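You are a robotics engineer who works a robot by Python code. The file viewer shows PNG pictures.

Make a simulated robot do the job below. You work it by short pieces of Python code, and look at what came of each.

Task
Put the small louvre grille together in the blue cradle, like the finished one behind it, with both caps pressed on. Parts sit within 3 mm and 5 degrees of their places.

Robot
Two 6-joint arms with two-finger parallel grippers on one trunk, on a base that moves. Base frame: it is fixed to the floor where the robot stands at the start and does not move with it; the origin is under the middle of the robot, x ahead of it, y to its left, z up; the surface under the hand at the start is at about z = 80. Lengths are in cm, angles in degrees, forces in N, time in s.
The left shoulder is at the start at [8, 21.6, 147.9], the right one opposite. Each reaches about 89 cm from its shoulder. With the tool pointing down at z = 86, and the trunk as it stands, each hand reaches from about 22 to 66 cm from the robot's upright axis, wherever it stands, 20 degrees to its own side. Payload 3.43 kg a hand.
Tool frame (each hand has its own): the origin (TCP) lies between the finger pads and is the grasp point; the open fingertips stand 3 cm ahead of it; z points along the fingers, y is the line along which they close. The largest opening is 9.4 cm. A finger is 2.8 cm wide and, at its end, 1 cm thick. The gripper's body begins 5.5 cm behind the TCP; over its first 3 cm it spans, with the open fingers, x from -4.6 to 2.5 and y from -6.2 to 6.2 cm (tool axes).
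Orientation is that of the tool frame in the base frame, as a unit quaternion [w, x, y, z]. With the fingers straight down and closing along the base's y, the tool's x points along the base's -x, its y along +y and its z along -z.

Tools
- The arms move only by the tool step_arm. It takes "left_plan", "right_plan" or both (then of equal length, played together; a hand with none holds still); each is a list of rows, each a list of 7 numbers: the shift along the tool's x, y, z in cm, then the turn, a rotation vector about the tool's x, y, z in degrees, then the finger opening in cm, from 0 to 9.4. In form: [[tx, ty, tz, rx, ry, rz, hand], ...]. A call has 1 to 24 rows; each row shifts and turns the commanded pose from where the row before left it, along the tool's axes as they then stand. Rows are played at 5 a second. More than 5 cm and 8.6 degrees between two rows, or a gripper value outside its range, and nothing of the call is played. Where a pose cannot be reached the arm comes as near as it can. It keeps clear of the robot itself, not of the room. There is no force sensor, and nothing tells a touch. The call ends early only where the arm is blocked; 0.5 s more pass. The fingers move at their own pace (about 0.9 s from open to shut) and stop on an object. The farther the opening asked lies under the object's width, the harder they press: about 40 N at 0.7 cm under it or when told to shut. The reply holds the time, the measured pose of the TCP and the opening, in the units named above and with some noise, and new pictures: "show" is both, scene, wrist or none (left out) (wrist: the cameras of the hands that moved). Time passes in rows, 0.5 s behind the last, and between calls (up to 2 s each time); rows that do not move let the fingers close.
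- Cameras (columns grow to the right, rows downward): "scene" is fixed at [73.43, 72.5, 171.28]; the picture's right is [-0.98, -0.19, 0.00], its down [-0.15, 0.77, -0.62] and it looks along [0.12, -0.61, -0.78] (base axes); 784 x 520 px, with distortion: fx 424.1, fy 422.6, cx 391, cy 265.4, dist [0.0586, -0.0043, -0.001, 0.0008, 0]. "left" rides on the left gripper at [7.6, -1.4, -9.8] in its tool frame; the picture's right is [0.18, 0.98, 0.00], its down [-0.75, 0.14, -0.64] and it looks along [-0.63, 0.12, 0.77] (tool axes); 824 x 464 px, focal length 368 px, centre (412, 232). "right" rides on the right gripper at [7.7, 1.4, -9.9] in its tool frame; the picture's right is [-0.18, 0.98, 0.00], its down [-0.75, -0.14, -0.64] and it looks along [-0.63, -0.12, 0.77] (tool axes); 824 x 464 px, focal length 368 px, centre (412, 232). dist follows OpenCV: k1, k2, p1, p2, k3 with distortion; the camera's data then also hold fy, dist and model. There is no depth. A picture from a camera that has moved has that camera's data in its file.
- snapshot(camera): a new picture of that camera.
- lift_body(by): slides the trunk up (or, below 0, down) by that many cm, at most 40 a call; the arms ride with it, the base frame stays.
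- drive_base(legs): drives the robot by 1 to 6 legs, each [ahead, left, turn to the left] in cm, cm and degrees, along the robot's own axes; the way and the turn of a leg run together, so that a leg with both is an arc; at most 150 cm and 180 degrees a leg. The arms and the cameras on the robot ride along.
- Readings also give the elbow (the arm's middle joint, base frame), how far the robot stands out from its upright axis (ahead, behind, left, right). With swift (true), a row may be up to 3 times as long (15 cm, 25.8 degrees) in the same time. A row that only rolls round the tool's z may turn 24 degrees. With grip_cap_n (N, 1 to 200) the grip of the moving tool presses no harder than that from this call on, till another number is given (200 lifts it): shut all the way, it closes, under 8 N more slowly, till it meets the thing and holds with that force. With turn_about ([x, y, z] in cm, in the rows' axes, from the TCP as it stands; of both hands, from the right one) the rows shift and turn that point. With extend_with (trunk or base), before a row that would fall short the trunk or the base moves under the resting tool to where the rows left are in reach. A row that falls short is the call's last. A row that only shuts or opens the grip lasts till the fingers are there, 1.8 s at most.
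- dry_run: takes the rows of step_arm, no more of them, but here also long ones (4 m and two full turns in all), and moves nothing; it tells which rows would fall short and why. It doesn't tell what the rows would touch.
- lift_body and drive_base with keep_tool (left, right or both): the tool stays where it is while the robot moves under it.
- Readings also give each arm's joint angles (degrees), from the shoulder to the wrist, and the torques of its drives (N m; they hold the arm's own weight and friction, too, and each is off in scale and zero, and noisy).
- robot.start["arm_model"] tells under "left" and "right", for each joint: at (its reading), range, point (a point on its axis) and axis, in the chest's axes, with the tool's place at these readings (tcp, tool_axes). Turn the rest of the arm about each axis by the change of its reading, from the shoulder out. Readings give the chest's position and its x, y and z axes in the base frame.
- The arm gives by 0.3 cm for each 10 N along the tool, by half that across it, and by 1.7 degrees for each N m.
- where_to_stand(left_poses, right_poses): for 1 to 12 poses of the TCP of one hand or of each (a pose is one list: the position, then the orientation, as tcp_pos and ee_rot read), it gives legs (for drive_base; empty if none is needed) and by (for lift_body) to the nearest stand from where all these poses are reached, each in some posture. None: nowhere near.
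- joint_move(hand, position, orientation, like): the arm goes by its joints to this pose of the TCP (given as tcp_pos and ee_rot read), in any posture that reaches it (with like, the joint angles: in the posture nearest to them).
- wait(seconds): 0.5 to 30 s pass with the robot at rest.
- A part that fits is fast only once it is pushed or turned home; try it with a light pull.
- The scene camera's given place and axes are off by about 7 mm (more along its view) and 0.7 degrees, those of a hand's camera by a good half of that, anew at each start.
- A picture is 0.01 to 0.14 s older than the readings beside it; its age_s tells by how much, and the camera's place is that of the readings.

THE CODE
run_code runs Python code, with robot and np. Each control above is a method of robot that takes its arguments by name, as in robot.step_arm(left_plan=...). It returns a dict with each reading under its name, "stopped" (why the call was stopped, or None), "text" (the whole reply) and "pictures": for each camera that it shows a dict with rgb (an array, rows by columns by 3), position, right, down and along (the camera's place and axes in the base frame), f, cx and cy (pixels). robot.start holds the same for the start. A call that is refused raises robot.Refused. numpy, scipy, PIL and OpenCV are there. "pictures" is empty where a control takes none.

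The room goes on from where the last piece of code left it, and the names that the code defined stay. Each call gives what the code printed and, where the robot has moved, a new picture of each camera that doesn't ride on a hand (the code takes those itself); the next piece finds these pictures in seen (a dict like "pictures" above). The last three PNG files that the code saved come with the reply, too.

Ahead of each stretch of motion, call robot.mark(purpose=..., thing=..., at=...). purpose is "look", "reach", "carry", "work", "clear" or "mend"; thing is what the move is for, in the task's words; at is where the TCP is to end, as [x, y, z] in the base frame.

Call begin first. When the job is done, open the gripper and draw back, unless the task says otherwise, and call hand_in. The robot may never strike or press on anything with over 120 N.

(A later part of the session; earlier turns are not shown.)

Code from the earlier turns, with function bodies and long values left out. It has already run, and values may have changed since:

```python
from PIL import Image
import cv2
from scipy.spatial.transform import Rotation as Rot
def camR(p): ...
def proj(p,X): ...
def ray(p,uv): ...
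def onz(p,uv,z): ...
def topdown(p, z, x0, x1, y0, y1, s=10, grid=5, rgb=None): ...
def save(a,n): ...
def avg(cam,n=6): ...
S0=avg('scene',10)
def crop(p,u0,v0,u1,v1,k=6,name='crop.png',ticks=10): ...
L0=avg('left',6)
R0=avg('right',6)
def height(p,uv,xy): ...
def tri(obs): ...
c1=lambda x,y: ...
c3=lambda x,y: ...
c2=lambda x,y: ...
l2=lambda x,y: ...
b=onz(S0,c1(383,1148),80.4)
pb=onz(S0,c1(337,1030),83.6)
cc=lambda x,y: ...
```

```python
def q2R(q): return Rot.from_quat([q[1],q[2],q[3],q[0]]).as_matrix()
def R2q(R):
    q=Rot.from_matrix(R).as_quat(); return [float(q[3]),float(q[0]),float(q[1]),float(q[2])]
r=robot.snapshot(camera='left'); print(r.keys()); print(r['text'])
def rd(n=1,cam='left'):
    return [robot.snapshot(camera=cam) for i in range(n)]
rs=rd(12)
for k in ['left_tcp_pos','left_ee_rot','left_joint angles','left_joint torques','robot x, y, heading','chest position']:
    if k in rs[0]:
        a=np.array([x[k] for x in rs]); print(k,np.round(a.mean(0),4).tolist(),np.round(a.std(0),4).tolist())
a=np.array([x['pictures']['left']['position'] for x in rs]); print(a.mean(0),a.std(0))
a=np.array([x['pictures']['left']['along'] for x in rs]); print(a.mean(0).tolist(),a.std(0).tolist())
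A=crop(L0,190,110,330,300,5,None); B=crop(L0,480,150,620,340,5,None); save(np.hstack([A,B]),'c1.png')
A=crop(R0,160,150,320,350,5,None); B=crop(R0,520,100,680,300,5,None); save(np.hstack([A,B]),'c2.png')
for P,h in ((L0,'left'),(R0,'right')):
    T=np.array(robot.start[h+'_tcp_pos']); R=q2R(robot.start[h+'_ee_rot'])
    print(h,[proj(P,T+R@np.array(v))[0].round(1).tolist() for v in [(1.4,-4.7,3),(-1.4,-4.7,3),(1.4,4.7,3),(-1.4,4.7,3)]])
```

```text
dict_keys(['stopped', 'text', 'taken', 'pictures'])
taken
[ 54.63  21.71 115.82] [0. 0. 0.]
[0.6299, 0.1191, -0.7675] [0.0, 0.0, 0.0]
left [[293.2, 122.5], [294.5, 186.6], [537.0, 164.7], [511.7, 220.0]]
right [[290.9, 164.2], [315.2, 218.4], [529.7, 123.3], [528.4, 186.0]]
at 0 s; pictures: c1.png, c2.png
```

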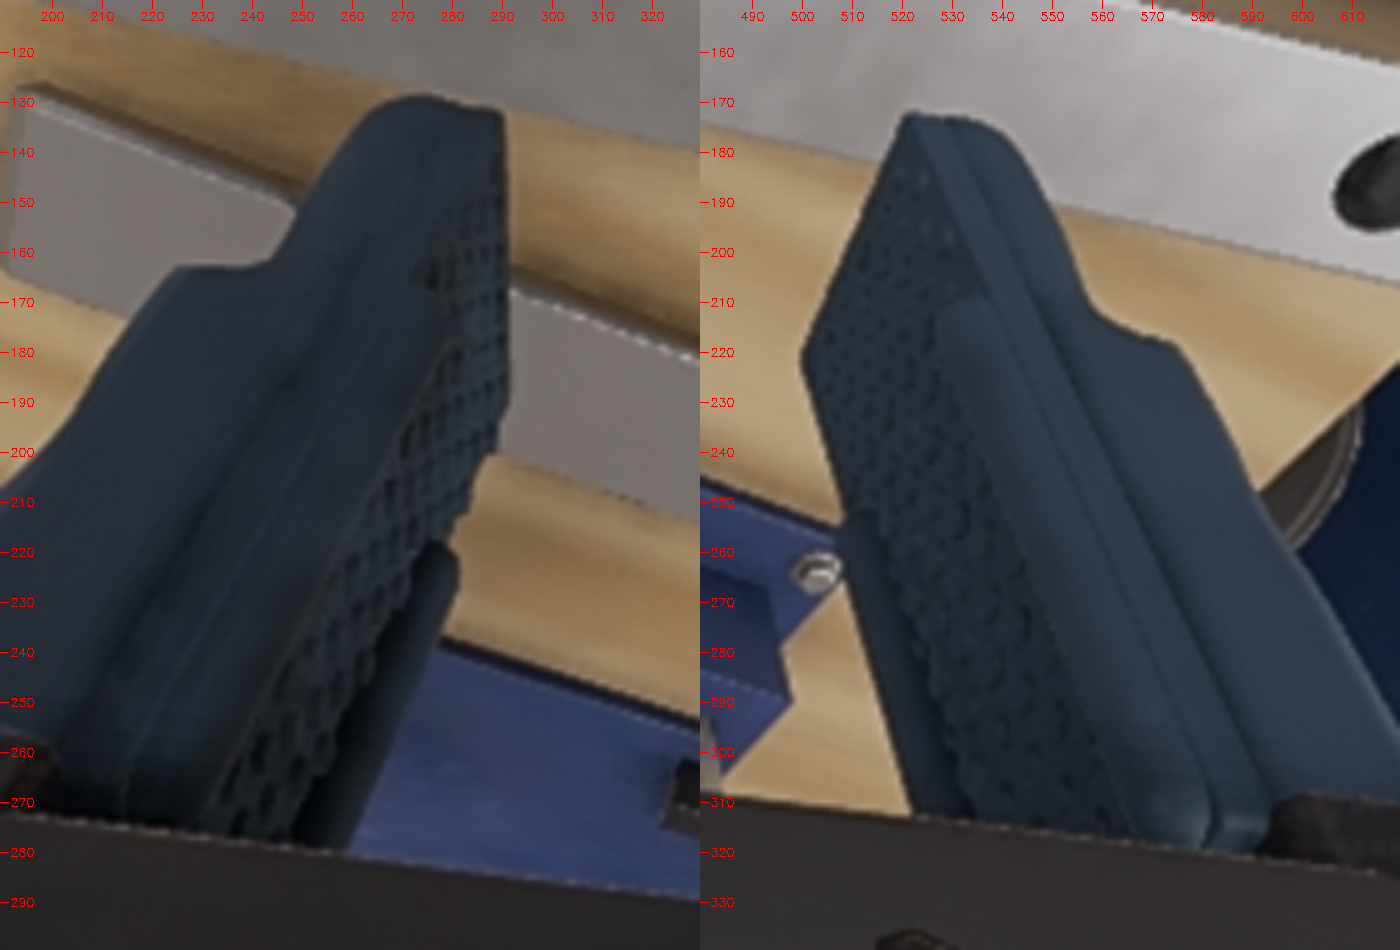

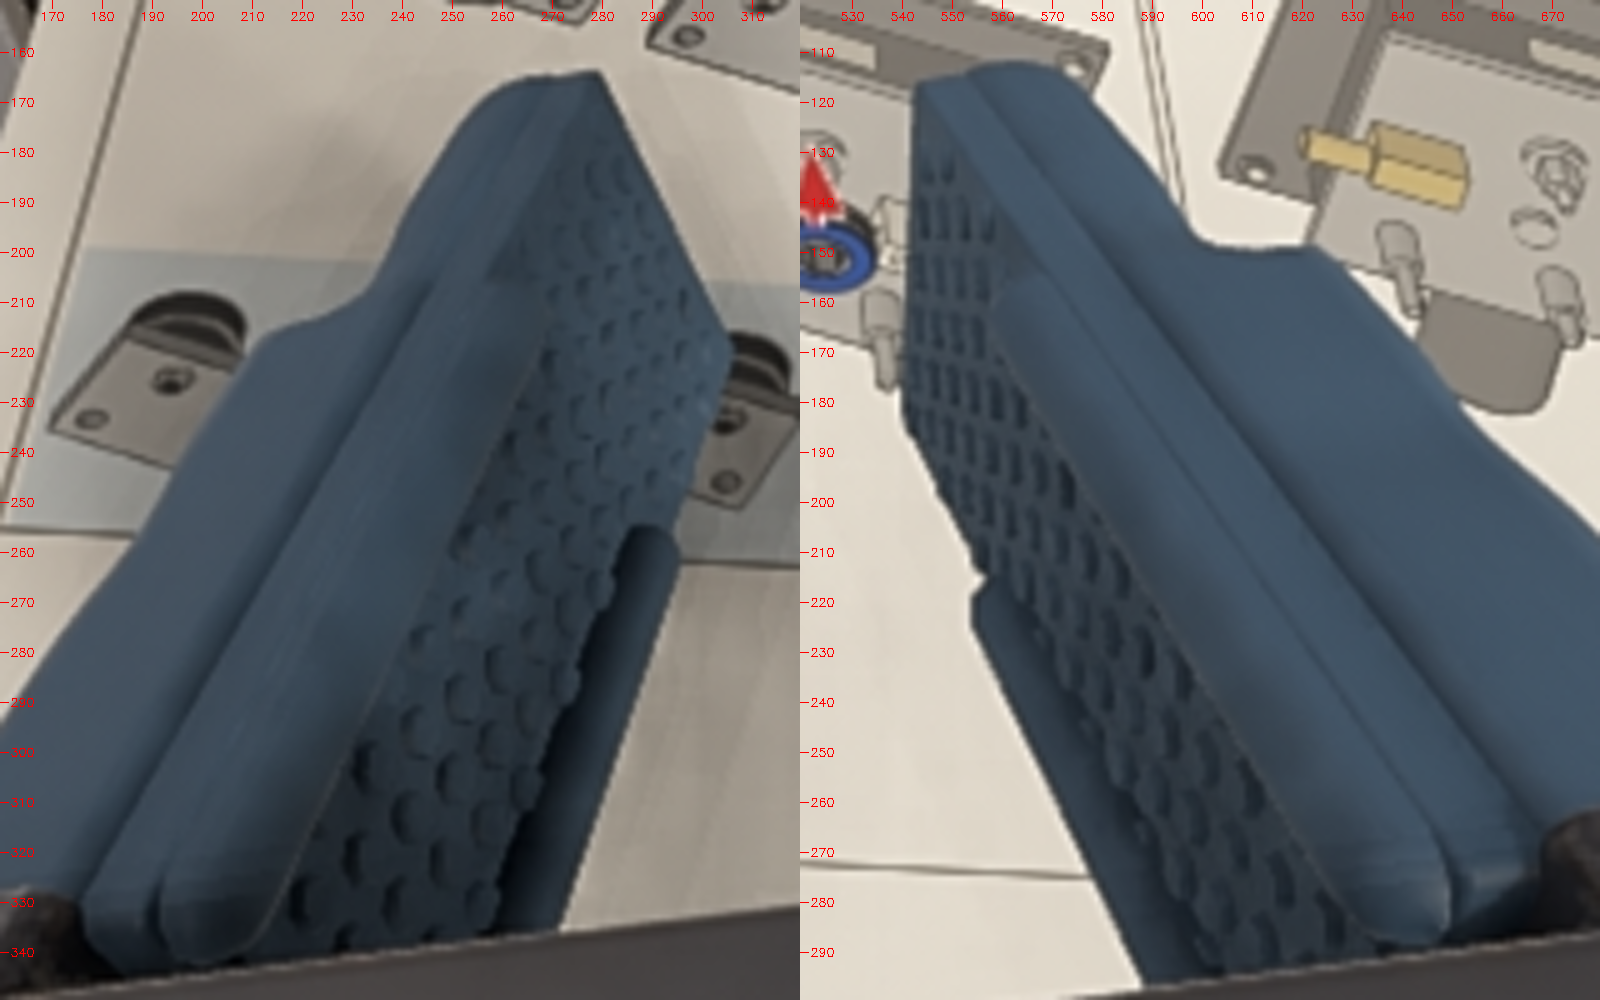

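```python
from scipy.optimize import least_squares
# nominal mounts from given camera data
MNT0={}
for P,h in ((L0,'left'),(R0,'right')):
    T=np.array(robot.start[h+'_tcp_pos']); R=q2R(robot.start[h+'_ee_rot'])
    MNT0[h]=(R.T@(P['position']-T), camR(P)@R)   # position in tool, rows = right,down,along in tool
    print(h,MNT0[h][0].round(3).tolist(),MNT0[h][1].round(4).tolist())
tips={'left':np.array([(290.2,131.3),(291.6,190.3),(520.2,171.8),(499.6,221.6)]),'right':np.array([(279.4,163.4),(306,219.3),(542,116.2),(539.8,182)])}
def mk(pos,Rc,f=367.8): return dict(position=pos,right=Rc[0],down=Rc[1],along=Rc[2],f=f,cx=411.5,cy=231.5)
for h in tips:
  for free_w in (0,1):
    def res(x):
        c=mk(MNT0[h][0]+x[:3],Rot.from_rotvec(np.radians(x[3:6])).as_matrix()@MNT0[h][1])
        w=1.4+x[6]*free_w
        X=[(w,-4.7,3),(-w,-4.7,3),(w,4.7,3),(-w,4.7,3)]
        return np.r_[((proj(c,X)-tips[h])/0.6).ravel(),x[3:6]/0.4,x[:3]/0.8,x[6]/0.2]
    s=least_squares(res,np.zeros(7)); print(h,s.x.round(3).tolist(),(s.fun[:8]*.6).round(2), 'cam-frame shift',MNT0[h][1]@s.x[:3])
```

```text
left [7.59, -1.46, -9.828] [[0.1843, 0.9829, 0.0004], [-0.7558, 0.142, -0.6393], [-0.6284, 0.1175, 0.769]]
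right [7.78, 1.45, -10.08] [[-0.1834, 0.983, 0.0007], [-0.7539, -0.1402, -0.6419], [-0.6309, -0.1182, 0.7668]]
left [0.729, 0.264, -0.545, 0.208, 0.09, 0.128, 0.0] [ 0.12 -0.18  0.2   0.46  0.73 -1.03 -1.16  0.87] cam-frame shift [ 0.39 -0.17 -0.85]
left [0.626, 0.247, -0.567, -0.118, -0.021, 0.081, -0.044] [ 0.01  0.52 -0.07 -0.39  0.6  -0.36 -0.59  0.2 ] cam-frame shift [ 0.36 -0.08 -0.8 ]
right [-0.567, -0.19, 1.165, 0.642, -0.183, -0.458, 0.0] [-0.32 -1.36  1.28  1.21 -0.08 -1.34 -0.76  1.83] cam-frame shift [-0.08 -0.29  1.27]
right [-0.761, -0.15, 1.122, -0.046, 0.076, -0.35, -0.079] [-0.01 -0.05  0.03 -0.13  0.09  0.04 -0.12  0.12] cam-frame shift [-0.01 -0.13  1.36]
at 0 s; pictures: none, as the robot has not moved
```

```python
def tiles(items,name,half=12,k=10,cols=6):
    # items: (label,pic,(u,v)) ; cross drawn at (u,v)
    T=[]
    for lab,p,(u,v) in items:
        n=2*half*k
        g=(np.arange(n)+.5)/k-half
        U,V=np.meshgrid((u+g).astype(np.float32),(v+g).astype(np.float32))
        a=cv2.remap(p['rgb'],U,V,cv2.INTER_CUBIC)
        lo,hi=np.percentile(a,0.5),np.percentile(a,99.5); a=np.clip((a.astype(float)-lo)/max(hi-lo,30)*235+10,0,255).astype(np.uint8)
        c=n//2
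        for d in (-1,1):
            cv2.line(a,(c+d*4,c),(c+d*14,c),(255,0,0),1); cv2.line(a,(c,c+d*4),(c,c+d*14),(255,0,0),1)
        cv2.putText(a,lab,(3,14),0,0.5,(0,255,0),1); a[-1]=255; a[:,-1]=255
        T.append(a)
    while len(T)%cols: T.append(np.zeros_like(T[0]))
    save(np.vstack([np.hstack(T[i:i+cols]) for i in range(0,len(T),cols)]),name)
l2=lambda x,y:(x/2-.5,y/2-.5)
s3=lambda x,y:(160+x/3-.5,40+y/3-.5)
PT0={
'trH1':{'S':c3(1316,86),'L':l2(413,173)},
'trH2':{'S':c3(1147,917),'L':l2(1238,372)},
'yel':{'S':c3(862,425),'L':l2(827,507)},
'ss1':{'S':c3(859,572),'L':l2(928,498)},
'ss2':{'S':c3(790,697),'L':l2(1007,528)},
'tabc':{'S':s3(833,1420),'L':l2(1381,309)},
'signb':{'S':s3(838,678),'L':l2(287,254)},
'fs':{'S':c1(982,438),'L':l2(141,610)},
'stc':{'S':c3(889,565),'L':l2(921,478)},
'signt':{'S':c2(1082,222),'R':l2(230,660)},
'brH2':{'S':c2(716,245),'R':l2(190,574)},
'wdpad':{'S':c2(900,357),'R':l2(208,417)},
}
PP={'S':S0,'L':L0,'R':R0}
tiles([(n+' '+c,PP[c],uv) for n in PT0 for c,uv in PT0[n].items()],'t.png')
crop(S0,490,15,610,165,7,'c1.png');
```

```text
at 0 s; pictures: t.png, c1.png
```

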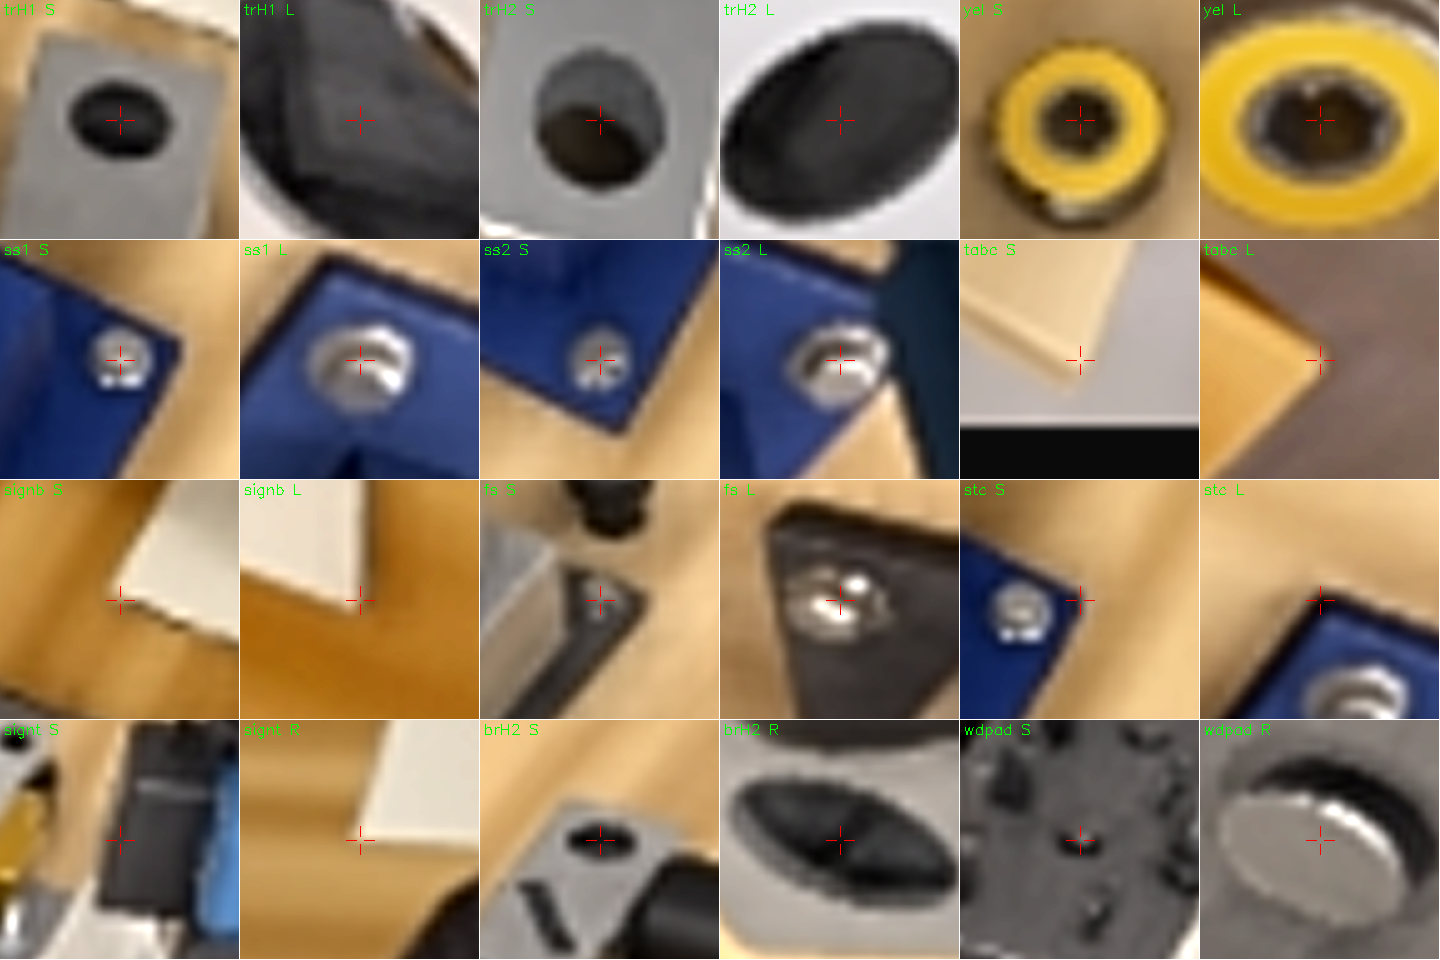

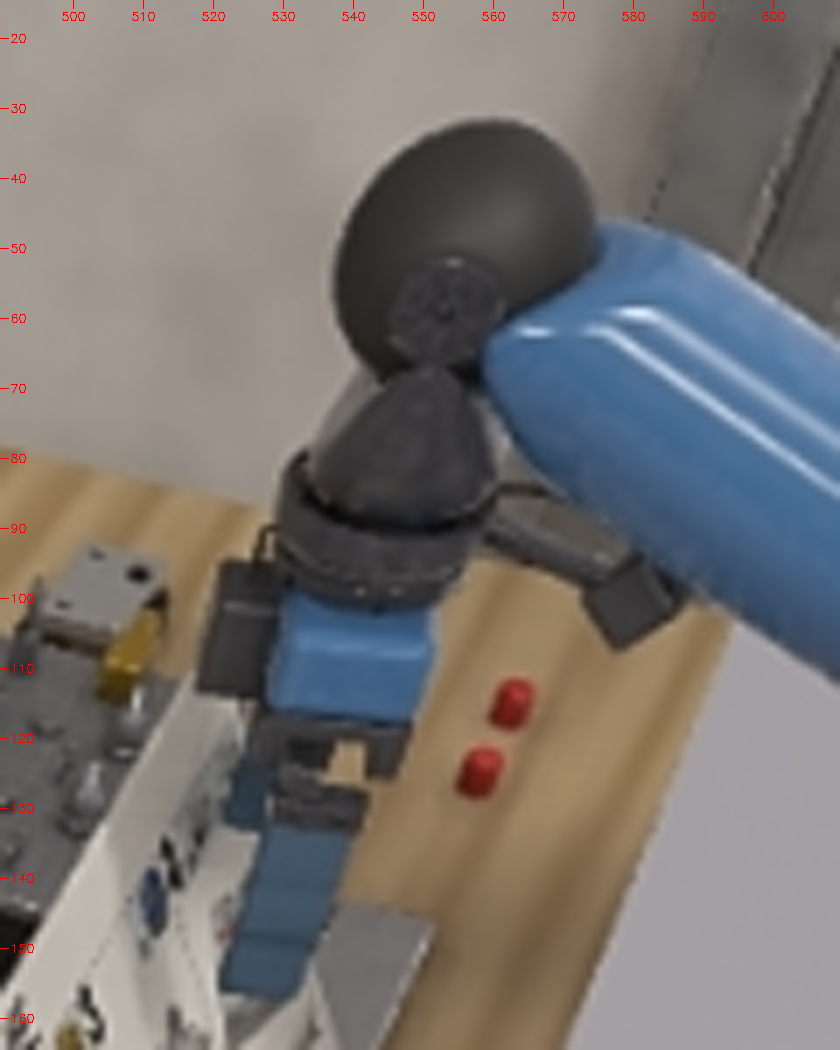

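```python
from scipy.ndimage import map_coordinates, gaussian_filter
def edge_search(p,uv,nrm,rng=3,pol=0,sig=0.6,chan=None):
    # returns offsets along the normals and the strengths
    if 'sm' not in p or p.get('sm_id')!=(id(p['rgb']),sig):
        p['sm']=gaussian_filter(p['rgb'].astype(float),(sig,sig,0)); p['sm_id']=(id(p['rgb']),sig)
    s=np.arange(-rng-.5,rng+.51,0.25)
    P=uv[:,None,:]+s[None,:,None]*nrm[:,None,:]
    I=np.stack([map_coordinates(p['sm'][...,c],[P[...,1],P[...,0]],order=1,mode='nearest') for c in range(3)],-1)
    G=I[:,4:]-I[:,:-4]; ss=s[2:-2]
    if chan is not None: g=G@np.array(chan,float); g=np.abs(g) if pol==0 else g*pol
    elif pol==0: g=np.linalg.norm(G,axis=-1)/1.732
    else: g=pol*G.mean(-1)
    i=np.argmax(g,1); ii=np.clip(i,1,len(ss)-2); k=np.arange(len(uv))
    a,b,c=g[k,ii-1],g[k,ii],g[k,ii+1]
    d=np.clip(0.5*(a-c)/np.minimum(a-2*b+c,-1e-6),-1,1)
    st=np.where(i==ii,b,0)
    return ss[ii]+0.25*d, st
def sphere_dir(p,c0,r0,angs):
    c=np.array(c0,float); n=np.stack([np.cos(np.radians(angs)),np.sin(np.radians(angs))],1)
    off,st=edge_search(p,c+r0*n,n,rng=5,pol=1)
    E=(c+(r0+off)[:,None]*n)[st>5]
    return E
EL=sphere_dir(S0,(531.5,215),26,np.arange(-185,-25,5.)); ER=sphere_dir(S0,(556,51),19,np.arange(-220,-15,5.))
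for E in (EL,ER):
    D=np.array([ray(S0,e) for e in E]); w=np.linalg.lstsq(D,np.ones(len(D)),rcond=None)[0]
    print(len(E),np.degrees(np.arccos(1/np.linalg.norm(w))),np.std(np.arccos(D@w/np.linalg.norm(w)))*424,proj(S0,S0['position']+w))
print(proj(S0,[[62.2,23.17,126.5],[57.4,-29.52,126.5]]))
adj={('yel','L'):(0.2,0.4),('ss1','L'):(0,0.7),('ss2','L'):(0,0.3),('tabc','S'):(-1.2,0.3),('tabc','L'):(1,0),('signb','S'):(-0.5,-0.7),('signb','L'):(0.3,1.2),('fs','S'):(0.3,0.2),('fs','L'):(-0.3,0.3),('stc','S'):(0.3,-0.8),('stc','L'):(0,0.3),('brH2','R'):(0.3,0.3),('wdpad','S'):(0,-1.0),('wdpad','R'):(-0.8,1.8),('trH2','L'):(0.3,0)}
PT={n:{c:np.array(uv)+adj.get((n,c),(0,0)) for c,uv in d.items()} for n,d in PT0.items() if n!='signt'}
POSE0={'left':(np.array([62.21,23.17,106.0]),q2R([0,0,1,0])),'right':(np.array([57.42,-29.53,106.0]),q2R([0,0,1,0]))}
MN={'left':(np.array([7.6,-1.44,-9.82]),MNT0['left'][1]),'right':(np.array([7.7,1.42,-9.92]),MNT0['right'][1])}
def handcam(h,T,R,x,rgb=None):
    c=mk(T+R@(MN[h][0]+x[:3]),Rot.from_rotvec(np.radians(x[3:6])).as_matrix()@MN[h][1]@R.T,367.8*(1+(x[6] if len(x)>6 else 0)/100)); c['rgb']=rgb; return c
def scenecam(x,rgb=None):
    Rc=Rot.from_rotvec(np.radians(x[3:6])).as_matrix()@camR(S0)
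    return dict(position=S0['position']+x[:3],right=Rc[0],down=Rc[1],along=Rc[2],f=424.1,fy=422.6,cx=S0['cx']-.5,cy=S0['cy']-.5,dist=S0['dist'],rgb=rgb)
names=list(PT)
X0=np.array([tri([(PP[c],uv) for c,uv in PT[n].items()])[0] for n in names])
def res(x):
    cs={'S':scenecam(x[:6]),'L':handcam('left',*POSE0['left'],x[6:12]),'R':handcam('right',*POSE0['right'],x[12:18])}
    w=1.4+x[18]; rs=x[19]; X=x[20:].reshape(-1,3); r=[]
    for i,n in enumerate(names):
        for c,uv in PT[n].items(): r+=list((proj(cs[c],X[i])[0]-uv)/0.5)
    for h,c,E in (('left','L',EL),('right','R',ER)):
        T,R=POSE0[h]
        r+=list(((proj(cs[c],T+np.array([(w,-4.7,3),(-w,-4.7,3),(w,4.7,3),(-w,4.7,3)])@R.T)-tips[h])/0.7).ravel())
        v=T-20.5*R[:,2]-cs['S']['position']; d=np.linalg.norm(v)
        D=np.array([ray(cs['S'],e) for e in E[::3]]); r+=list((np.arccos(D@v/d)-np.arcsin(rs/d))*424/1.0)
    g=dict(zip(names,X))
    r+=[(g['trH1'][2]-g['trH2'][2])/.03,(g['ss1'][2]-g['ss2'][2])/.03,(g['fs'][2]-g['ss1'][2])/.15,(g['tabc'][2]-g['signb'][2]+.2)/.2,(g['ss1'][2]-g['tabc'][2]-.6)/.3,(g['brH2'][2]-g['trH1'][2])/.3]
    r+=list(x[:3]/1.0)+list(x[3:6]/.7)+list(x[6:9]/.8)+list(x[9:12]/.4)+list(x[12:15]/.8)+list(x[15:18]/.4)
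    return np.array(r)
s=least_squares(res,np.r_[np.zeros(19),4,X0.ravel()]); x=s.x
print(x[:6],x[6:12],x[12:18],x[18:20],s.cost); print(s.fun.round(1))
for n,X in zip(names,x[20:].reshape(-1,3)): print(n,X)
CAL={'scene':x[:6].copy(),'left':x[6:12].copy(),'right':x[12:18].copy()}
```

```text
30 3.1753968619392317 0.5206505147151388 [[530.3  214.03]]
41 1.9076451145804965 0.1317397937929571 [[555.54  51.66]]
[[526.03 210.05]
 [548.56  47.99]]
[ 0.09 -0.09  0.01 -0.19  0.42  1.05] [ 0.57  0.18 -0.58 -0.24 -0.18 -0.06] [-0.67 -0.12  0.96 -0.02  0.07 -0.37] [-0.07  3.77] 14.151337499673463
[ 0.3  0.3 -0.1  0.1 -0.9 -0.6  0.4 -0.4  0.2  0.4 -0.2  0.2 -0.4 -0.3  0.2 -0.3 -0.5 -0.1  0.  -0.5  1.4  0.1 -0.1  0.9 -0.9  0.1 -0.  -0.3  0.4 -0.6  0.2
  0.1  0.4  0.6 -0.3  0.3 -0.2  0.2 -0.1 -0.  -0.1 -0.3  0.  -0.1 -0.2  1.5 -0.3 -0.8  0.8 -0.4 -0.4 -0.5  0.5  0.1 -0.6 -0.4 -0.4 -0.5 -0.2  1.9  0.  -0.6
 -0.1 -0.4  0.4  0.2  0.  -0.4 -0.3  0.6  0.1  0.2 -0.1 -0.1  0.2  0.1  0.2 -0.1 -0.1  0.2  0.3 -0.2 -0.2 -0.4 -0.  -0.1 -0.3 -0.7  1.1  0.2  0.1 -0.1  0.
 -0.3  0.6  1.5  0.7  0.2 -0.7 -0.6 -0.5 -0.2 -0.8 -0.2  1.2 -0.   0.2 -0.9]
trH1 [67.93  6.19 83.19]
trH2 [70.64 47.56 83.19]
yel [86.59 28.37 80.72]
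ss1 [85.24 34.99 79.98]
ss2 [86.86 41.09 79.98]
tabc [67.48 56.54 79.05]
signb [75.21 -2.79 79.4 ]
fs [107.46 -21.16  79.93]
stc [83.9  34.13 79.62]
brH2 [ 77.77 -74.75  83.26]
wdpad [ 66.05 -62.5   85.38]
at 0 s; pictures: none, as the robot has not moved
```

```python
SC=scenecam(CAL['scene'],S0['rgb']); ZT=79.4
cs=[onz(SC,uv,ZT) for uv in [s3(833-3.6,1420),s3(35,976),s3(838,83)]]
print(cs, np.degrees(np.arctan2(*(cs[1]-cs[0])[[1,0]])), np.degrees(np.arctan2(*(cs[1]-cs[2])[[1,0]]))-90)
TH=np.radians(-15.8); ORG=np.array([89.6,1.5,0.])
def Rz(t): return np.array([[np.cos(t),-np.sin(t),0],[np.sin(t),np.cos(t),0],[0,0,1.]])
RT=Rz(TH)
W=lambda q: np.array(q,float)@RT.T+ORG       # table -> base
Tb=lambda X: (np.array(X,float)-ORG)@RT       # base -> table
def tcam(p):
    q=dict(p); q['position']=Tb(p['position'])
    for k in ('right','down','along'): q[k]=np.array(p[k])@RT
    return q
ST=tcam(SC)
save(topdown(ST,ZT+.6,-42,34,-85,52,s=13),'td.png')
print('sign top left',[onz(ST,c2(757,772),z) for z in (103,105,107,109)])
RC=tcam(handcam('right',*POSE0['right'],CAL['right'],R0['rgb'])); LC=tcam(handcam('left',*POSE0['left'],CAL['left'],L0['rgb']))
print('sign top right',[onz(RC,l2(230,660),z) for z in (99,101,103,105,107)])
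print('sign top edge',[onz(RC,l2(1640,712),z) for z in (99,101,103,105,107)])
print('sign top edge S',[onz(ST,c2(1060,262),z) for z in (101,103,105,107)])
```

```text
[array([67.64, 56.57, 79.4 ]), array([131.32,  39.47,  79.4 ]), array([  90.19, -113.09,   79.4 ])] -15.032520078769153 -15.089037634292055
sign top left [array([-15.99, -11.24, 103.  ]), array([-16.54,  -9.04, 105.  ]), array([-17.09,  -6.84, 107.  ]), array([-17.64,  -4.64, 109.  ])]
sign top right [array([ -5.3 , -58.79,  99.  ]), array([ -8.35, -56.34, 101.  ]), array([-11.4, -53.9, 103. ]), array([-14.45, -51.46, 105.  ]), array([-17.5 , -49.01, 107.  ])]
sign top edge [array([-6.27, -4.8 , 99.  ]), array([ -9.2 ,  -9.12, 101.  ]), array([-12.13, -13.44, 103.  ]), array([-15.06, -17.76, 105.  ]), array([-17.98, -22.09, 107.  ])]
sign top edge S [array([-15.03, -54.62, 101.  ]), array([-15.6 , -51.25, 103.  ]), array([-16.16, -47.88, 105.  ]), array([-16.72, -44.5 , 107.  ])]
at 0 s; pictures: td.png
```

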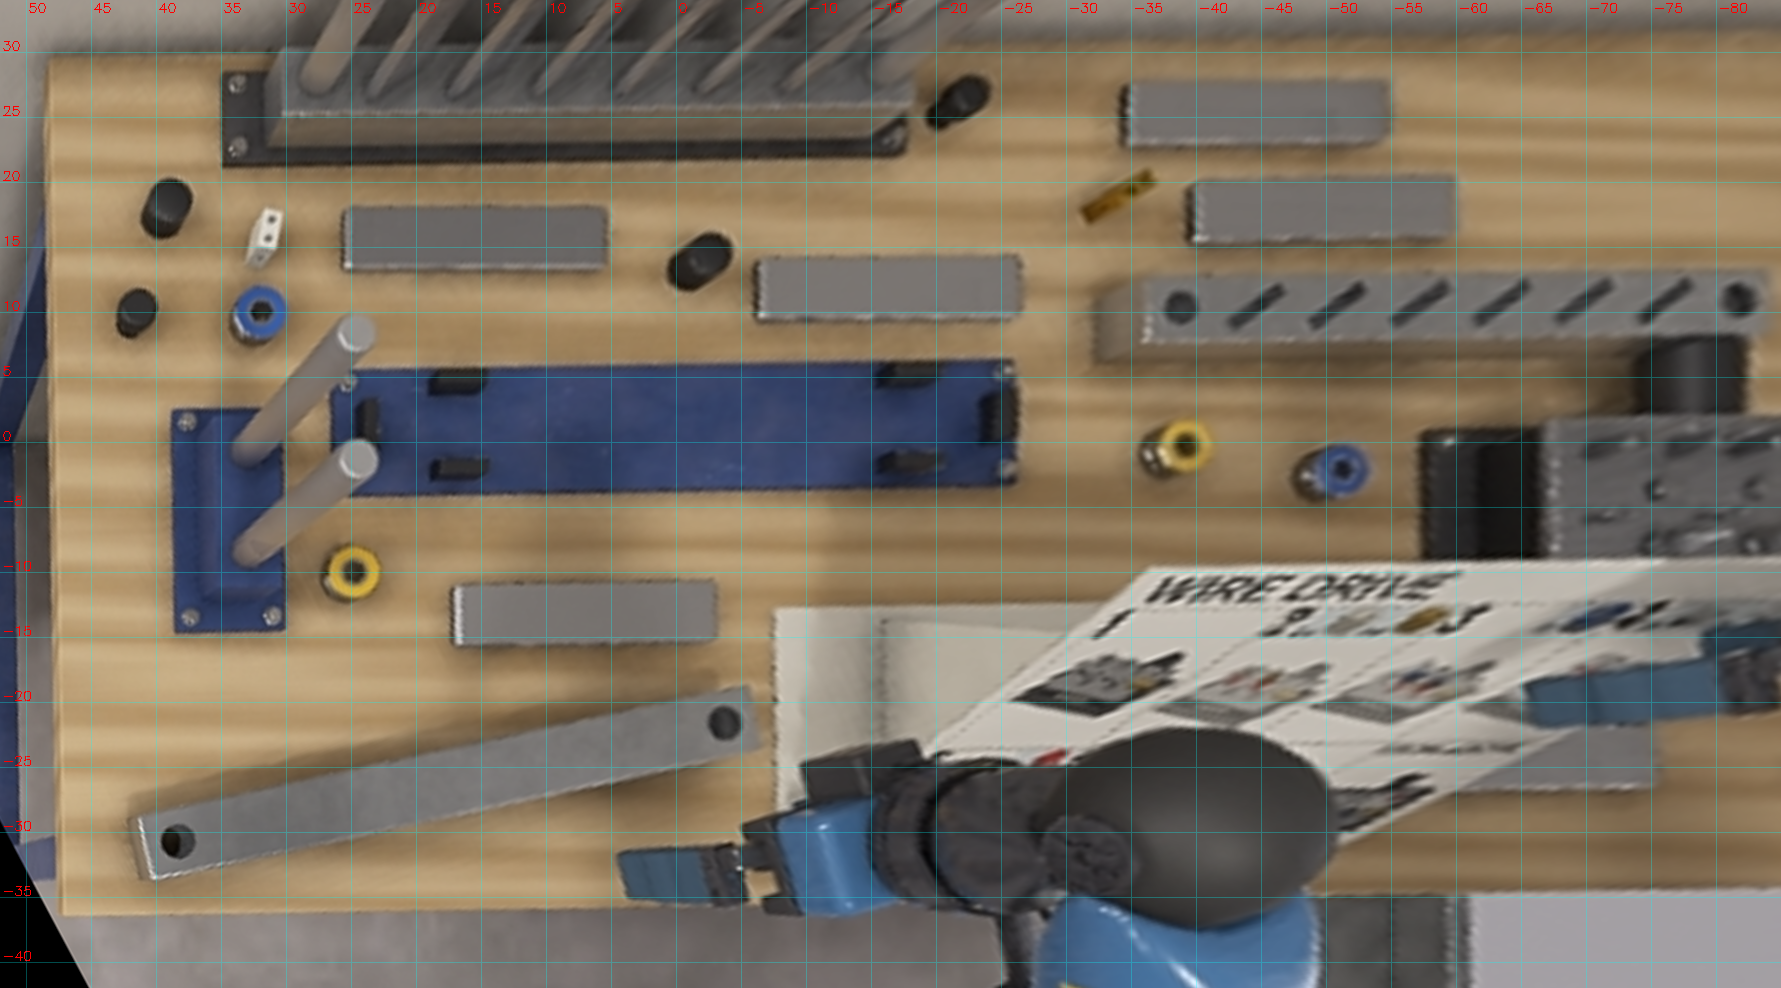

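```python
ORG=W([1.0,0.4,0]); TH=np.radians(-15.06); RT=Rz(TH); print(ORG)
ST=tcam(SC)
AM=robot.start['arm_model']; JI=[0,1,3,4,5,6]
def rodr(a,t):
    K=np.array([[0,-a[2],a[1]],[a[2],0,-a[0]],[-a[1],a[0],0]]); return np.eye(3)+np.sin(t)*K+(1-np.cos(t))*K@K
ARM={}
for h in AM:
    m=AM[h]; ax=np.array(m['axis'])[JI]; ax/=np.linalg.norm(ax,axis=1)[:,None]
    u,s_,vt=np.linalg.svd(np.array(m['tool_axes']).T)
    ARM[h]=dict(ax=ax,pt=np.array(m['point'])[JI],at=np.array(m['at'])[JI],rng=np.array(m['range'])[JI],tcp=np.array(m['tcp']),R=u@vt)
def fk(h,q):
    A=ARM[h]; R=np.eye(3); t=np.zeros(3); P=[];Z=[]
    for i in range(6):
        P.append(R@A['pt'][i]+t); Z.append(R@A['ax'][i])
        Ri=rodr(A['ax'][i],np.radians(q[i]-A['at'][i])); t=t+R@(A['pt'][i]-Ri@A['pt'][i]); R=R@Ri
    return R@A['tcp']+t,R@A['R'],np.array(P),np.array(Z)
def rv(R): return Rot.from_matrix(R).as_rotvec()
def ik_an(h,T,R):
    # analytic; T,R in chest frame; returns list of solutions
    A=ARM[h]; S=A['pt'][1]; w=T-20.5*R[:,2]; v=w-S
    e0=A['pt'][2]-S; f0=A['pt'][4]-A['pt'][2]; l1=np.linalg.norm(e0); l2_=np.linalg.norm(f0); d=np.linalg.norm(v)
    if d>l1+l2_-1e-3 or d<10: return []
    el=lambda x:np.arctan2(x[2],np.hypot(x[0],x[1]))
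    bend=np.arccos((d*d-l1*l1-l2_*l2_)/(2*l1*l2_)); up=el(v)-np.arctan2(l2_*np.sin(bend),l1+l2_*np.cos(bend))
    yaw=np.arctan2(v[1],v[0])-np.arctan2(f0[1],f0[0])
    q=A['at'].copy(); q[0]+=np.degrees(yaw)*np.sign(A['ax'][0][2]); q[1]+=np.degrees(up-el(e0)); q[2]+=np.degrees(bend-(el(f0)-el(e0)))
    q[3:]=[0,0,0]; _,R0_,_,Z=fk(h,q)
    a,b=Z[3],Z[4]; B=np.stack([np.cross(b,a),b,a],1)
    M=B.T@R@R0_.T@B; e=Rot.from_matrix(M).as_euler('ZYZ',degrees=True); sg=np.sign(Z[5]@a)
    out=[]
    for ee in (e,np.array([e[0]+180,-e[1],e[2]+180])):
        ee=(ee+180)%360-180; qq=q.copy(); qq[3:]=ee*[1,1,sg]; out.append(qq)
    return out
def jmargin(h,q): r=ARM[h]['rng']; return min(np.min(q-r[:,0]),np.min(r[:,1]-q))
for h in ARM:
    for q in ([10,40,60,30,-70,50],[-30,50,30,-60,-50,-100]):
        T,R,P,Z=fk(h,np.array(q,float)); print(h,[x.round(1) for x in ik_an(h,T,R)])
def Rdown(hd): # tool down, camera toward heading+180 (hd=0 : start pose)
    return Rz(np.radians(hd))@np.diag([-1.,1,-1])
for nm,p in [('S3',[24,-44,83]),('cradle',[0,0,86]),('wall',[28,-10,86])]:
    r=robot.where_to_stand(right_poses=[list(W(p))+R2q(RT@Rdown(0))]); print(nm,r['text'])
```

```text
[90.67  1.61  0.  ]
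left [array([  10.,   40.,   60., -150.,   70., -130.]), array([ 10.,  40.,  60.,  30., -70.,  50.])]
left [array([-30. ,  50. ,  30.1, 120. ,  50. ,  80. ]), array([ -30. ,   50. ,   30.1,  -60. ,  -50. , -100. ])]
right [array([  10.,   40.,   60., -150.,   70., -130.]), array([ 10.,  40.,  60.,  30., -70.,  50.])]
right [array([-30.,  50.,  30., 120.,  50.,  80.]), array([ -30.,   50.,   30.,  -60.,  -50., -100.])]
S3 legs: [[30.0, -15.0, 0.0], [0.0, 0.0, 30.0]]
by: -30.0
cradle legs: [[37.5, 0.0, 0.0]]
by: -20.0
wall legs: [[37.5, 7.5, 0.0], [0.0, 0.0, 30.0]]
by: -30.0
at 0 s; pictures: scene
```

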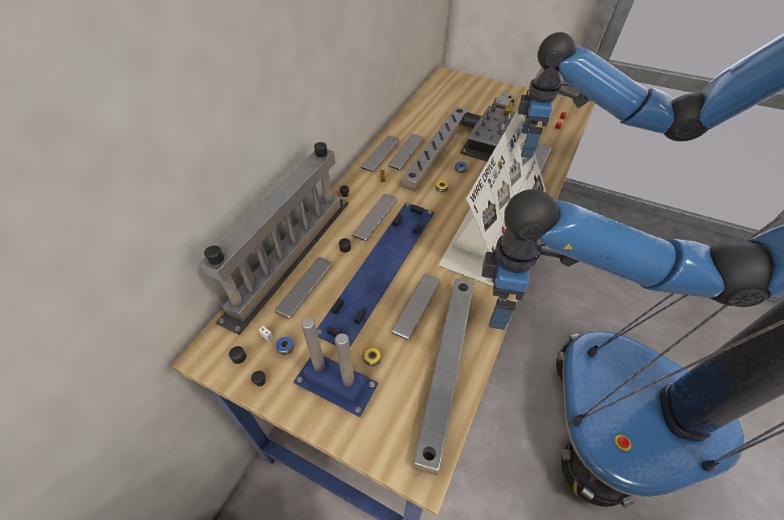

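```python
for p in [[35,-30,90],[40,-30,90],[45,-30,90],[50,-30,90],[60,-30,90]]:
    r=robot.where_to_stand(right_poses=[list(W(p))+R2q(RT@Rdown(0))]); 
    lg=r.get('legs'); print(p,lg,r.get('by'), Tb([lg[0][0],lg[0][1],0]) if lg else None)
# rods: points along the rays at several heights
for nm,q in dict(anchorL=(228,802),rodL1=(830,340),rodL2=(1056,400),anchorR=(290,525),rodR1=(615,295),rodR2=(668,300),colfrontfoot=(565,720),colfront=(1040,335),colback=(1056,700)).items():
    print(nm,[onz(SC,cc(*q),z)[:2].round(0).tolist() for z in (20,30,50,70,90)])
```

```text
[35, -30, 90] None None None
[40, -30, 90] None None None
[45, -30, 90] None None None
[50, -30, 90] None None None
[60, -30, 90] None None None
anchorL [[20.0, 8.0], [23.0, 12.0], [30.0, 21.0], [38.0, 29.0], [45.0, 38.0]]
rodL1 [[-43.0, -55.0], [-35.0, -47.0], [-20.0, -30.0], [-5.0, -13.0], [11.0, 4.0]]
rodL2 [[-62.0, -52.0], [-53.0, -44.0], [-35.0, -27.0], [-17.0, -11.0], [1.0, 6.0]]
anchorR [[12.0, -21.0], [16.0, -15.0], [24.0, -2.0], [32.0, 10.0], [40.0, 22.0]]
rodR1 [[-23.0, -57.0], [-17.0, -48.0], [-4.0, -31.0], [9.0, -14.0], [21.0, 3.0]]
rodR2 [[-29.0, -57.0], [-22.0, -49.0], [-8.0, -31.0], [5.0, -14.0], [19.0, 3.0]]
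colfrontfoot [[-10.0, -6.0], [-4.0, -1.0], [7.0, 9.0], [18.0, 20.0], [29.0, 30.0]]
colfront [[-63.0, -60.0], [-54.0, -51.0], [-36.0, -34.0], [-18.0, -16.0], [0.0, 1.0]]
colback [[-51.0, -18.0], [-43.0, -12.0], [-26.0, 0.0], [-10.0, 12.0], [7.0, 24.0]]
at 0 s; pictures: scene
```

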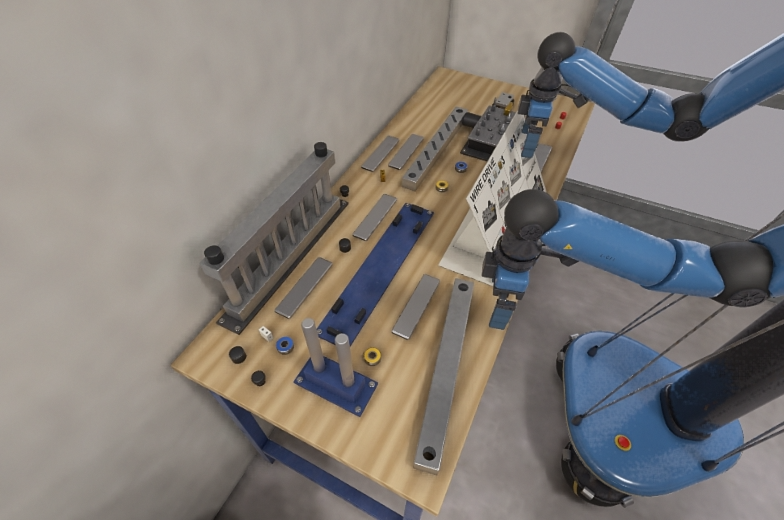

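```python
seenS={}
for hand in ('right','left'):
  for a in (22,25,28,31,33):
    for b in (-60,-45,-30,-15,0,15):
        r=robot.where_to_stand(**{hand+'_poses':[list(W([a,b,88]))+R2q(RT@Rdown(0))]})
        lg=r.get('legs')
        if lg:
            hd=sum(l[2] for l in lg); t=Tb([lg[0][0],lg[0][1],0]); seenS.setdefault(hd,[]).append((round(t[0],1),round(t[1]),r['by']))
for hd in sorted(seenS): print(hd,sorted(set(seenS[hd]),reverse=True)[:5])
```

```text
-90.0 [(np.float64(-52.3), -39, -20.0), (np.float64(-52.9), -8, -20.0)]
-60.0 [(np.float64(-52.9), -8, -20.0), (np.float64(-52.9), -8, -30.0), (np.float64(-53.7), -63, -20.0), (np.float64(-53.7), -63, -30.0), (np.float64(-54.3), -32, -30.0)]
0.0 [(np.float64(-50.4), -46, -30.0)]
15.0 [(np.float64(-52.3), -39, -20.0), (np.float64(-52.3), -39, -30.0)]
30.0 [(np.float64(-52.9), -8, -20.0), (np.float64(-52.9), -8, -30.0), (np.float64(-54.3), -32, -30.0)]
60.0 [(np.float64(-52.3), -39, -20.0), (np.float64(-52.3), -39, -30.0), (np.float64(-52.9), -8, -20.0), (np.float64(-52.9), -8, -30.0), (np.float64(-54.8), -1, -20.0)]
at 0 s; pictures: scene
```

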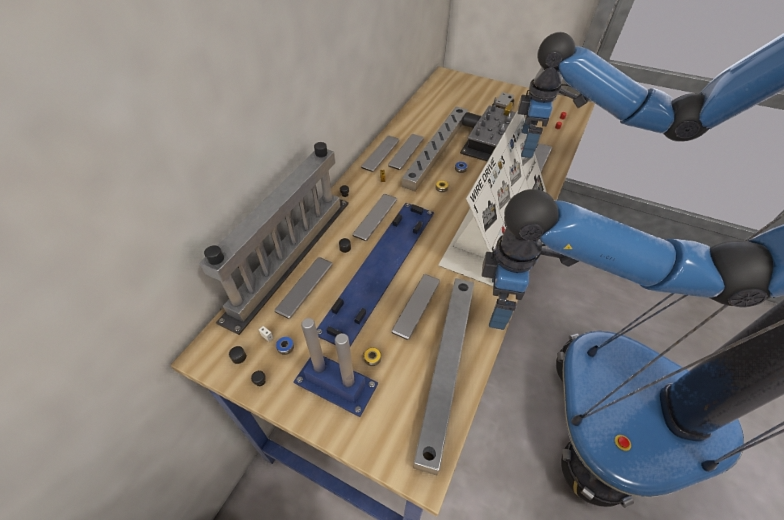

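```python
def rect_edges(c,yaw,L,Wd,z,step=0.5,trim=0.5):
    # rectangle, long side along direction yaw+90deg (b axis at yaw=0); returns pts, outward normals, side ids
    R=Rz(np.radians(yaw)); P=[];N=[];I=[]
    for k,(n,t,hn,ht) in enumerate([((1,0),(0,1),Wd/2,L/2),((-1,0),(0,1),Wd/2,L/2),((0,1),(1,0),L/2,Wd/2),((0,-1),(1,0),L/2,Wd/2)]):
        m=max(3,int((2*ht)/step)) if not isinstance(step,tuple) else step[k//2]
        for s in np.linspace(-ht+trim,ht-trim,m):
            P.append([n[0]*hn+t[0]*s,n[1]*hn+t[1]*s,0]); N.append([n[0],n[1],0]); I.append(k)
    return np.array(P)@R.T+[c[0],c[1],z],np.array(N,float)@R.T,np.array(I)
def img_normals(p,P,N):
    T=np.cross([0,0,1.],N); uv=proj(p,P); t=proj(p,P+0.05*T)-uv; t/=np.linalg.norm(t,axis=1)[:,None]
    n=np.stack([-t[:,1],t[:,0]],1); o=proj(p,P+0.05*N)-uv; n*=np.sign((n*o).sum(1))[:,None]
    return uv,n
OBJ=dict(S1=(14.9,14.7),S2=(10.7,-17.0),S3=(23.7,-45.5),S4=(16.3,-50.3),S5=(-14.0,6.5),S6=(-26.0,-65.4))
WOOD=(1,0,-1)   # red minus blue: wood against grey
for n,c in OBJ.items():
    x=np.array([c[0],c[1],0,20,4.8])
    for it in range(3):
        def pts(x):
            P,N,I=rect_edges(x[:2],x[2],x[3],x[4],ZT+.75,step=(30,8))
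            P[(I==1)|(I==2),2]=ZT+.05
            return P,N,I
        P,N,I=pts(x); uv,nn=img_normals(ST,P,N); off,st=edge_search(ST,uv,nn,2,pol=1,chan=WOOD); E=uv+off[:,None]*nn
        ok=st>6
        if n=='S6': ok&=(P[:,1]<-66)&((I==1)|(I==3))
        x0=x.copy()
        s=least_squares(lambda x:np.r_[((proj(ST,pts(x)[0])-E)*nn).sum(1)[ok],(x[3]-19.8)*(5 if n=='S6' else .01),(x[4]-4.7)*(5 if n=='S6' else .01)],x,loss='soft_l1',f_scale=.3); x=s.x
    print(n,x,ok.sum(),np.std(s.fun).round(2))
print('bottom rail holes',onz(ST,c2(433,632),83.2),onz(ST,PT['brH2']['S'],83.2))
print('top rail holes',onz(ST,PT['trH1']['S'],83.2),onz(ST,PT['trH2']['S'],83.2))
for n,uv in dict(p1=(c3(595,492),c3(541,267)),p2=(c3(741,563),c3(708,345))).items():
    q=onz(ST,uv[0],82.9); print(n,q,height(ST,uv[1],q))
print('caps',onz(ST,c1(990,675),82.0),onz(ST,c3(185,414),82.0))
b=onz(ST,c1(383,1148),79.7); print('model corner',b,[height(ST,uv,b)[0] for uv in (c1(355,1102),c1(248,903),c1(228,847))])
pb=onz(ST,c1(337,1030),83.4); print('post',pb, height(ST,c1(196,730),pb),onz(ST,c1(885,415),83.4))
print('cradle screws',onz(ST,c2(404,812),80),onz(ST,c2(536,855),80),onz(ST,c3(597,308),80))
```

```text
S1 [14.94 14.81 -0.69 20.13  4.65] 76 0.11
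S2 [ 10.67 -17.02  -0.19  20.07   4.76] 76 0.14
S3 [ 23.79 -45.5   -0.3   20.11   4.7 ] 76 0.16
S4 [ 16.3  -50.5    0.89  20.06   4.7 ] 76 0.16
S5 [-14.1    6.73   0.1   20.1    4.82] 76 0.14
S6 [-26.36 -65.54   0.48  19.8    4.7 ] 22 0.19
bottom rail holes [  7.32 -35.75  83.2 ] [  7.41 -77.28  83.2 ]
top rail holes [-23.1   -1.51  83.2 ] [-31.38  39.18  83.2 ]
p1 [-2.39 33.93 82.9 ] (np.float64(101.99356454891061), np.float64(0.3626147560925971))
p2 [-9.86 33.85 82.9 ] (np.float64(102.1652240830645), np.float64(0.17664956780787675))
caps [12.3  -1.87 82.  ] [16.78 38.77 82.  ]
model corner [22.27 30.6  79.7 ] [np.float64(83.38818038243068), np.float64(96.92008113305279), np.float64(100.02888812608624)]
post [25.27 28.31 83.4 ] (np.float64(102.17780974201554), np.float64(0.29529668904735346)) [ 25.29 -13.63  83.4 ]
cradle screws [  4.07 -25.61  80.  ] [ -3.31 -25.81  80.  ] [ 3.89 24.77 80.  ]
at 0 s; pictures: none, as the robot has not moved
```

```python
OBJ=dict(S1=(14.94,14.81,-0.5),S2=(10.67,-17.02,-0.2),S3=(23.79,-45.5,-0.3),S4=(16.3,-50.5,0.8),S5=(-14.1,6.73,0.1),S6=(-26.36,-65.6,0.5))
def box(a0,a1,b0,b1,z0,z1,R=np.eye(3)): return (np.array([(a0+a1)/2,(b0+b1)/2,(z0+z1)/2]),np.array([a1-a0,b1-b0,z1-z0])/2,R)
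def obox(c,half,R): return (np.array(c,float),np.array(half,float),R)
Ry=lambda t: rodr(np.array([0,1.,0]),t); Rx=lambda t: rodr(np.array([1.,0,0]),t)
ENV=dict(table=box(-37,29.3,-112,47.7,70,ZT),wall=box(29.6,60,-130,90,0,250),wall2=box(-100,60,-150,-113,0,250),
  sign=obox([-23.9,-29.1,93.2],[0.5,21.5,14.7],Ry(np.radians(25))),prop=box(-24,-14,-46,-12,ZT,92),prop2=box(-22,-17,-46,-12,ZT,103),
  model=box(22.2,27.8,-16.2,31,ZT,100.8),mcap1=box(23.6,27,26.6,30,100,103),mcap2=box(23.6,27,-15.3,-11.9,100,103),
  stand=box(-12.5,0.2,31.5,36.5,ZT,83),p1=box(-3.5,-1.3,32.8,35,ZT,102.2),p2=box(-11,-8.8,32.8,35,ZT,102.2),
  wd=box(-17,-0.5,-86,-57,ZT,89),motor=box(-1,5,-77,-67,ZT,86.5),knob=box(22.5,25.5,-22,-19,ZT,83),brass=box(15.5,19,-34.5,-31,ZT,82.6),
  cap1=box(10.7,13.9,-3.5,-0.3,ZT,82.2),white=box(12.5,16.5,30.5,33,ZT,82.5),yel=box(-13,-9,23,27,ZT,81.3),blue=box(6.8,10.8,30.2,34.2,ZT,81.3),
  red=box(-29,-25,-88,-75,ZT,82),
  toprail=obox([-27.24,18.83,81.3],[2.5,23.3,1.9],Rz(np.radians(11.5))),brail=box(-2.5,2.5,-23.3,23.3,ZT,83.6))
def sdf(P,B):
    q=np.abs((P-B[0])@B[2])-B[1]; return np.linalg.norm(np.maximum(q,0),axis=1)+np.minimum(q.max(1),0)
def tool_spheres(h,w):
    S=[]; sy=1.4 if h=='right' else -1.4
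    for z in (-11.5,-14,-17): S.append((0,0,z,3.3))
    for x in (-3.6,1.5):
        for y in ((-3,0,3) if x<-3 else (-5.2,-2.5,0,2.5,5.2)):
            for z in (-6.5,-9,-11): S.append((x,y if z>-10 else y*.7,z,1.0))
    for y in (-5.2,5.2):
        for z in (-6.5,-8): S.append((-1.5,y,z,1.0))
    S+=[(8.6,sy,-11,2.4),(5.5,sy,-12.5,1.6)]
    for sg in (-1,1):
        for x in (-0.9,0.9):
            S+=[(x,sg*(w/2+.5),2.5,.5),(x,sg*(w/2+.6),0.5,.6),(x,sg*(w/2+1),-2,.9),(x,sg*(w/2+1.2),-4.5,1.)]
    return np.array(S,float)
def arm_spheres(h,q,stand):
    T,R,P,Z=fk(h,q); Rc=Rz(np.radians(stand[2])); o=np.array([stand[0],stand[1],stand[3]])
    S=[np.r_[P[1]+(P[2]-P[1])*t,5.6] for t in (0,.3,.55,.8,1)]+[np.r_[(P[2]+P[3])/2,5.2]]+[np.r_[P[3]+(P[4]-P[3])*t,r] for t,r in ((0,4.8),(.2,4.8),(.4,4.8),(.6,4.8),(.8,4.4),(1,3.9))]
    S=np.array(S); S[:,:3]=S[:,:3]@Rc.T+o; return S
def clear(S,env,skip=()):
    best=(99,'')
    for n,B in env.items():
        if n in skip: continue
        d=np.min(sdf(S[:,:3],B)-S[:,3])
        if d<best[0]: best=(round(float(d),1),n)
    return best
def toolS(h,T,R,w):
    S=tool_spheres(h,w); S[:,:3]=S[:,:3]@R.T+T; return S
def solve(h,T,R,stand,near=None):
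    Rc=Rz(np.radians(stand[2])); o=np.array([stand[0],stand[1],stand[3]])
    sols=[q for q in ik_an(h,Rc.T@(T-o),Rc.T@R) if jmargin(h,q)>0]
    if not sols: return None
    return min(sols,key=(lambda q:abs(q[3])) if near is None else (lambda q:np.abs(q-near).max()))
def slat_tool(Bend,s,n,phi,g,lift=0.1):
    # Bend: point on the slat's underside at the middle of its B end; s toward B; n the face toward the hand
    p=np.radians(phi); z=s*np.sin(p)-n*np.cos(p); x=s*np.cos(p)+n*np.sin(p); R=np.stack([x,np.cross(z,x),z],1)
    return Bend-g*s+lift*n-R@np.array([-1.4,0,3]),R
UP=np.array([0,0,1.])
def pickpose(nm,sg,phi,g):
    o=OBJ[nm]; s=Rz(np.radians(o[2]))@np.array([0,sg,0.]); return slat_tool(np.array([o[0],o[1],ZT])+10*s,s,UP,phi,g)
SLOTB=np.array([2.5,1.5,.5,-.5,-1.5,-2.5])*6.05; NS=Rz(np.radians(35))@np.array([-1.,0,0])
def inspose(i,phi,g,dz=0,n=NS): return slat_tool(np.array([0,SLOTB[i],80.4+dz])-0.4*n,-UP,n,phi,g)
for phi in (40,45,50,55,60):
  for g in (10,14):
    print(phi,g,[clear(toolS('right',*inspose(i,phi,g),6),ENV,('table',)) for i in (0,3,5)],{nm:[clear(toolS('right',*pickpose(nm,sg,phi,g),6.5),ENV,('table',))[0] for sg in (1,-1)] for nm in OBJ})
```

```text
40 10 [(4.9, 'brail'), (-1.9, 'prop'), (-2.7, 'prop')] {'S1': [1.1, 1.0], 'S2': [3.0, 3.0], 'S3': [-0.4, -0.4], 'S4': [7.0, 7.1], 'S5': [2.4, 3.5], 'S6': [2.7, 1.0]}
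40 14 [(8.9, 'brail'), (0.0, 'prop2'), (-0.0, 'prop2')] {'S1': [1.1, 1.0], 'S2': [3.0, 2.6], 'S3': [-0.3, -0.4], 'S4': [6.9, 4.0], 'S5': [0.9, 4.2], 'S6': [2.4, -1.1]}
45 10 [(5.0, 'brail'), (-1.0, 'prop'), (-1.2, 'prop')] {'S1': [1.1, 1.0], 'S2': [2.9, 2.9], 'S3': [-0.4, -0.4], 'S4': [7.0, 5.9], 'S5': [2.3, 3.5], 'S6': [1.9, -0.2]}
45 14 [(9.0, 'brail'), (0.2, 'prop2'), (0.1, 'prop2')] {'S1': [1.1, 1.0], 'S2': [2.3, 1.8], 'S3': [-0.3, -0.5], 'S4': [6.8, 3.2], 'S5': [-0.2, 4.2], 'S6': [1.7, -1.7]}
50 10 [(5.2, 'brail'), (0.4, 'prop'), (0.3, 'prop')] {'S1': [1.1, 1.0], 'S2': [2.7, 2.6], 'S3': [-0.4, -0.4], 'S4': [7.0, 4.7], 'S5': [1.2, 3.5], 'S6': [1.0, -1.3]}
50 14 [(9.2, 'brail'), (0.5, 'prop2'), (0.4, 'prop2')] {'S1': [1.1, 1.0], 'S2': [1.6, 0.9], 'S3': [-0.3, -0.5], 'S4': [6.4, 2.2], 'S5': [-1.8, 3.4], 'S6': [0.9, -2.4]}
55 10 [(5.4, 'brail'), (0.9, 'prop2'), (0.8, 'prop2')] {'S1': [1.1, 1.0], 'S2': [2.6, 2.3], 'S3': [-0.4, -0.4], 'S4': [7.0, 3.5], 'S5': [-0.1, 3.6], 'S6': [0.2, -1.9]}
55 14 [(9.4, 'brail'), (0.9, 'prop2'), (0.8, 'prop2')] {'S1': [1.1, 0.9], 'S2': [1.2, 0.1], 'S3': [-0.3, -0.5], 'S4': [6.1, 1.2], 'S5': [-3.2, 2.5], 'S6': [0.1, -3.2]}
60 10 [(5.6, 'brail'), (1.4, 'prop2'), (1.2, 'prop2')] {'S1': [1.1, 1.0], 'S2': [2.3, 1.4], 'S3': [-0.4, -0.4], 'S4': [7.0, 2.4], 'S5': [-1.2, 3.5], 'S6': [-0.6, -2.5]}
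60 14 [(9.6, 'brail'), (1.4, 'prop2'), (1.2, 'prop2')] {'S1': [0.4, 0.1], 'S2': [1.0, -0.8], 'S3': [-0.3, -0.5], 'S4': [5.9, 0.1], 'S5': [-3.4, 1.4], 'S6': [-0.7, -3.7]}
at 0 s; pictures: none, as the robot has not moved
```

```python
def stretch(a,g=1.0):
    lo,hi=np.percentile(a,0.5),np.percentile(a,99.5); return (np.clip((a.astype(float)-lo)/(hi-lo),0,1)**g*255).astype(np.uint8)
A=stretch(crop(S0,430,185,520,295,7,None)); B=stretch(crop(L0,0,0,160,154,5,None)); save(np.hstack([A,B]),'c1.png')
A=stretch(crop(S0,170,370,310,520,5,None),.7); B=stretch(crop(S0,400,0,500,150,5,None)); save(np.hstack([A,B]),'c2.png')
LC=tcam(handcam('left',*POSE0['left'],CAL['left'],L0['rgb'])); RC=tcam(handcam('right',*POSE0['right'],CAL['right'],R0['rgb']))
```

```text
at 0 s; pictures: c1.png, c2.png
```

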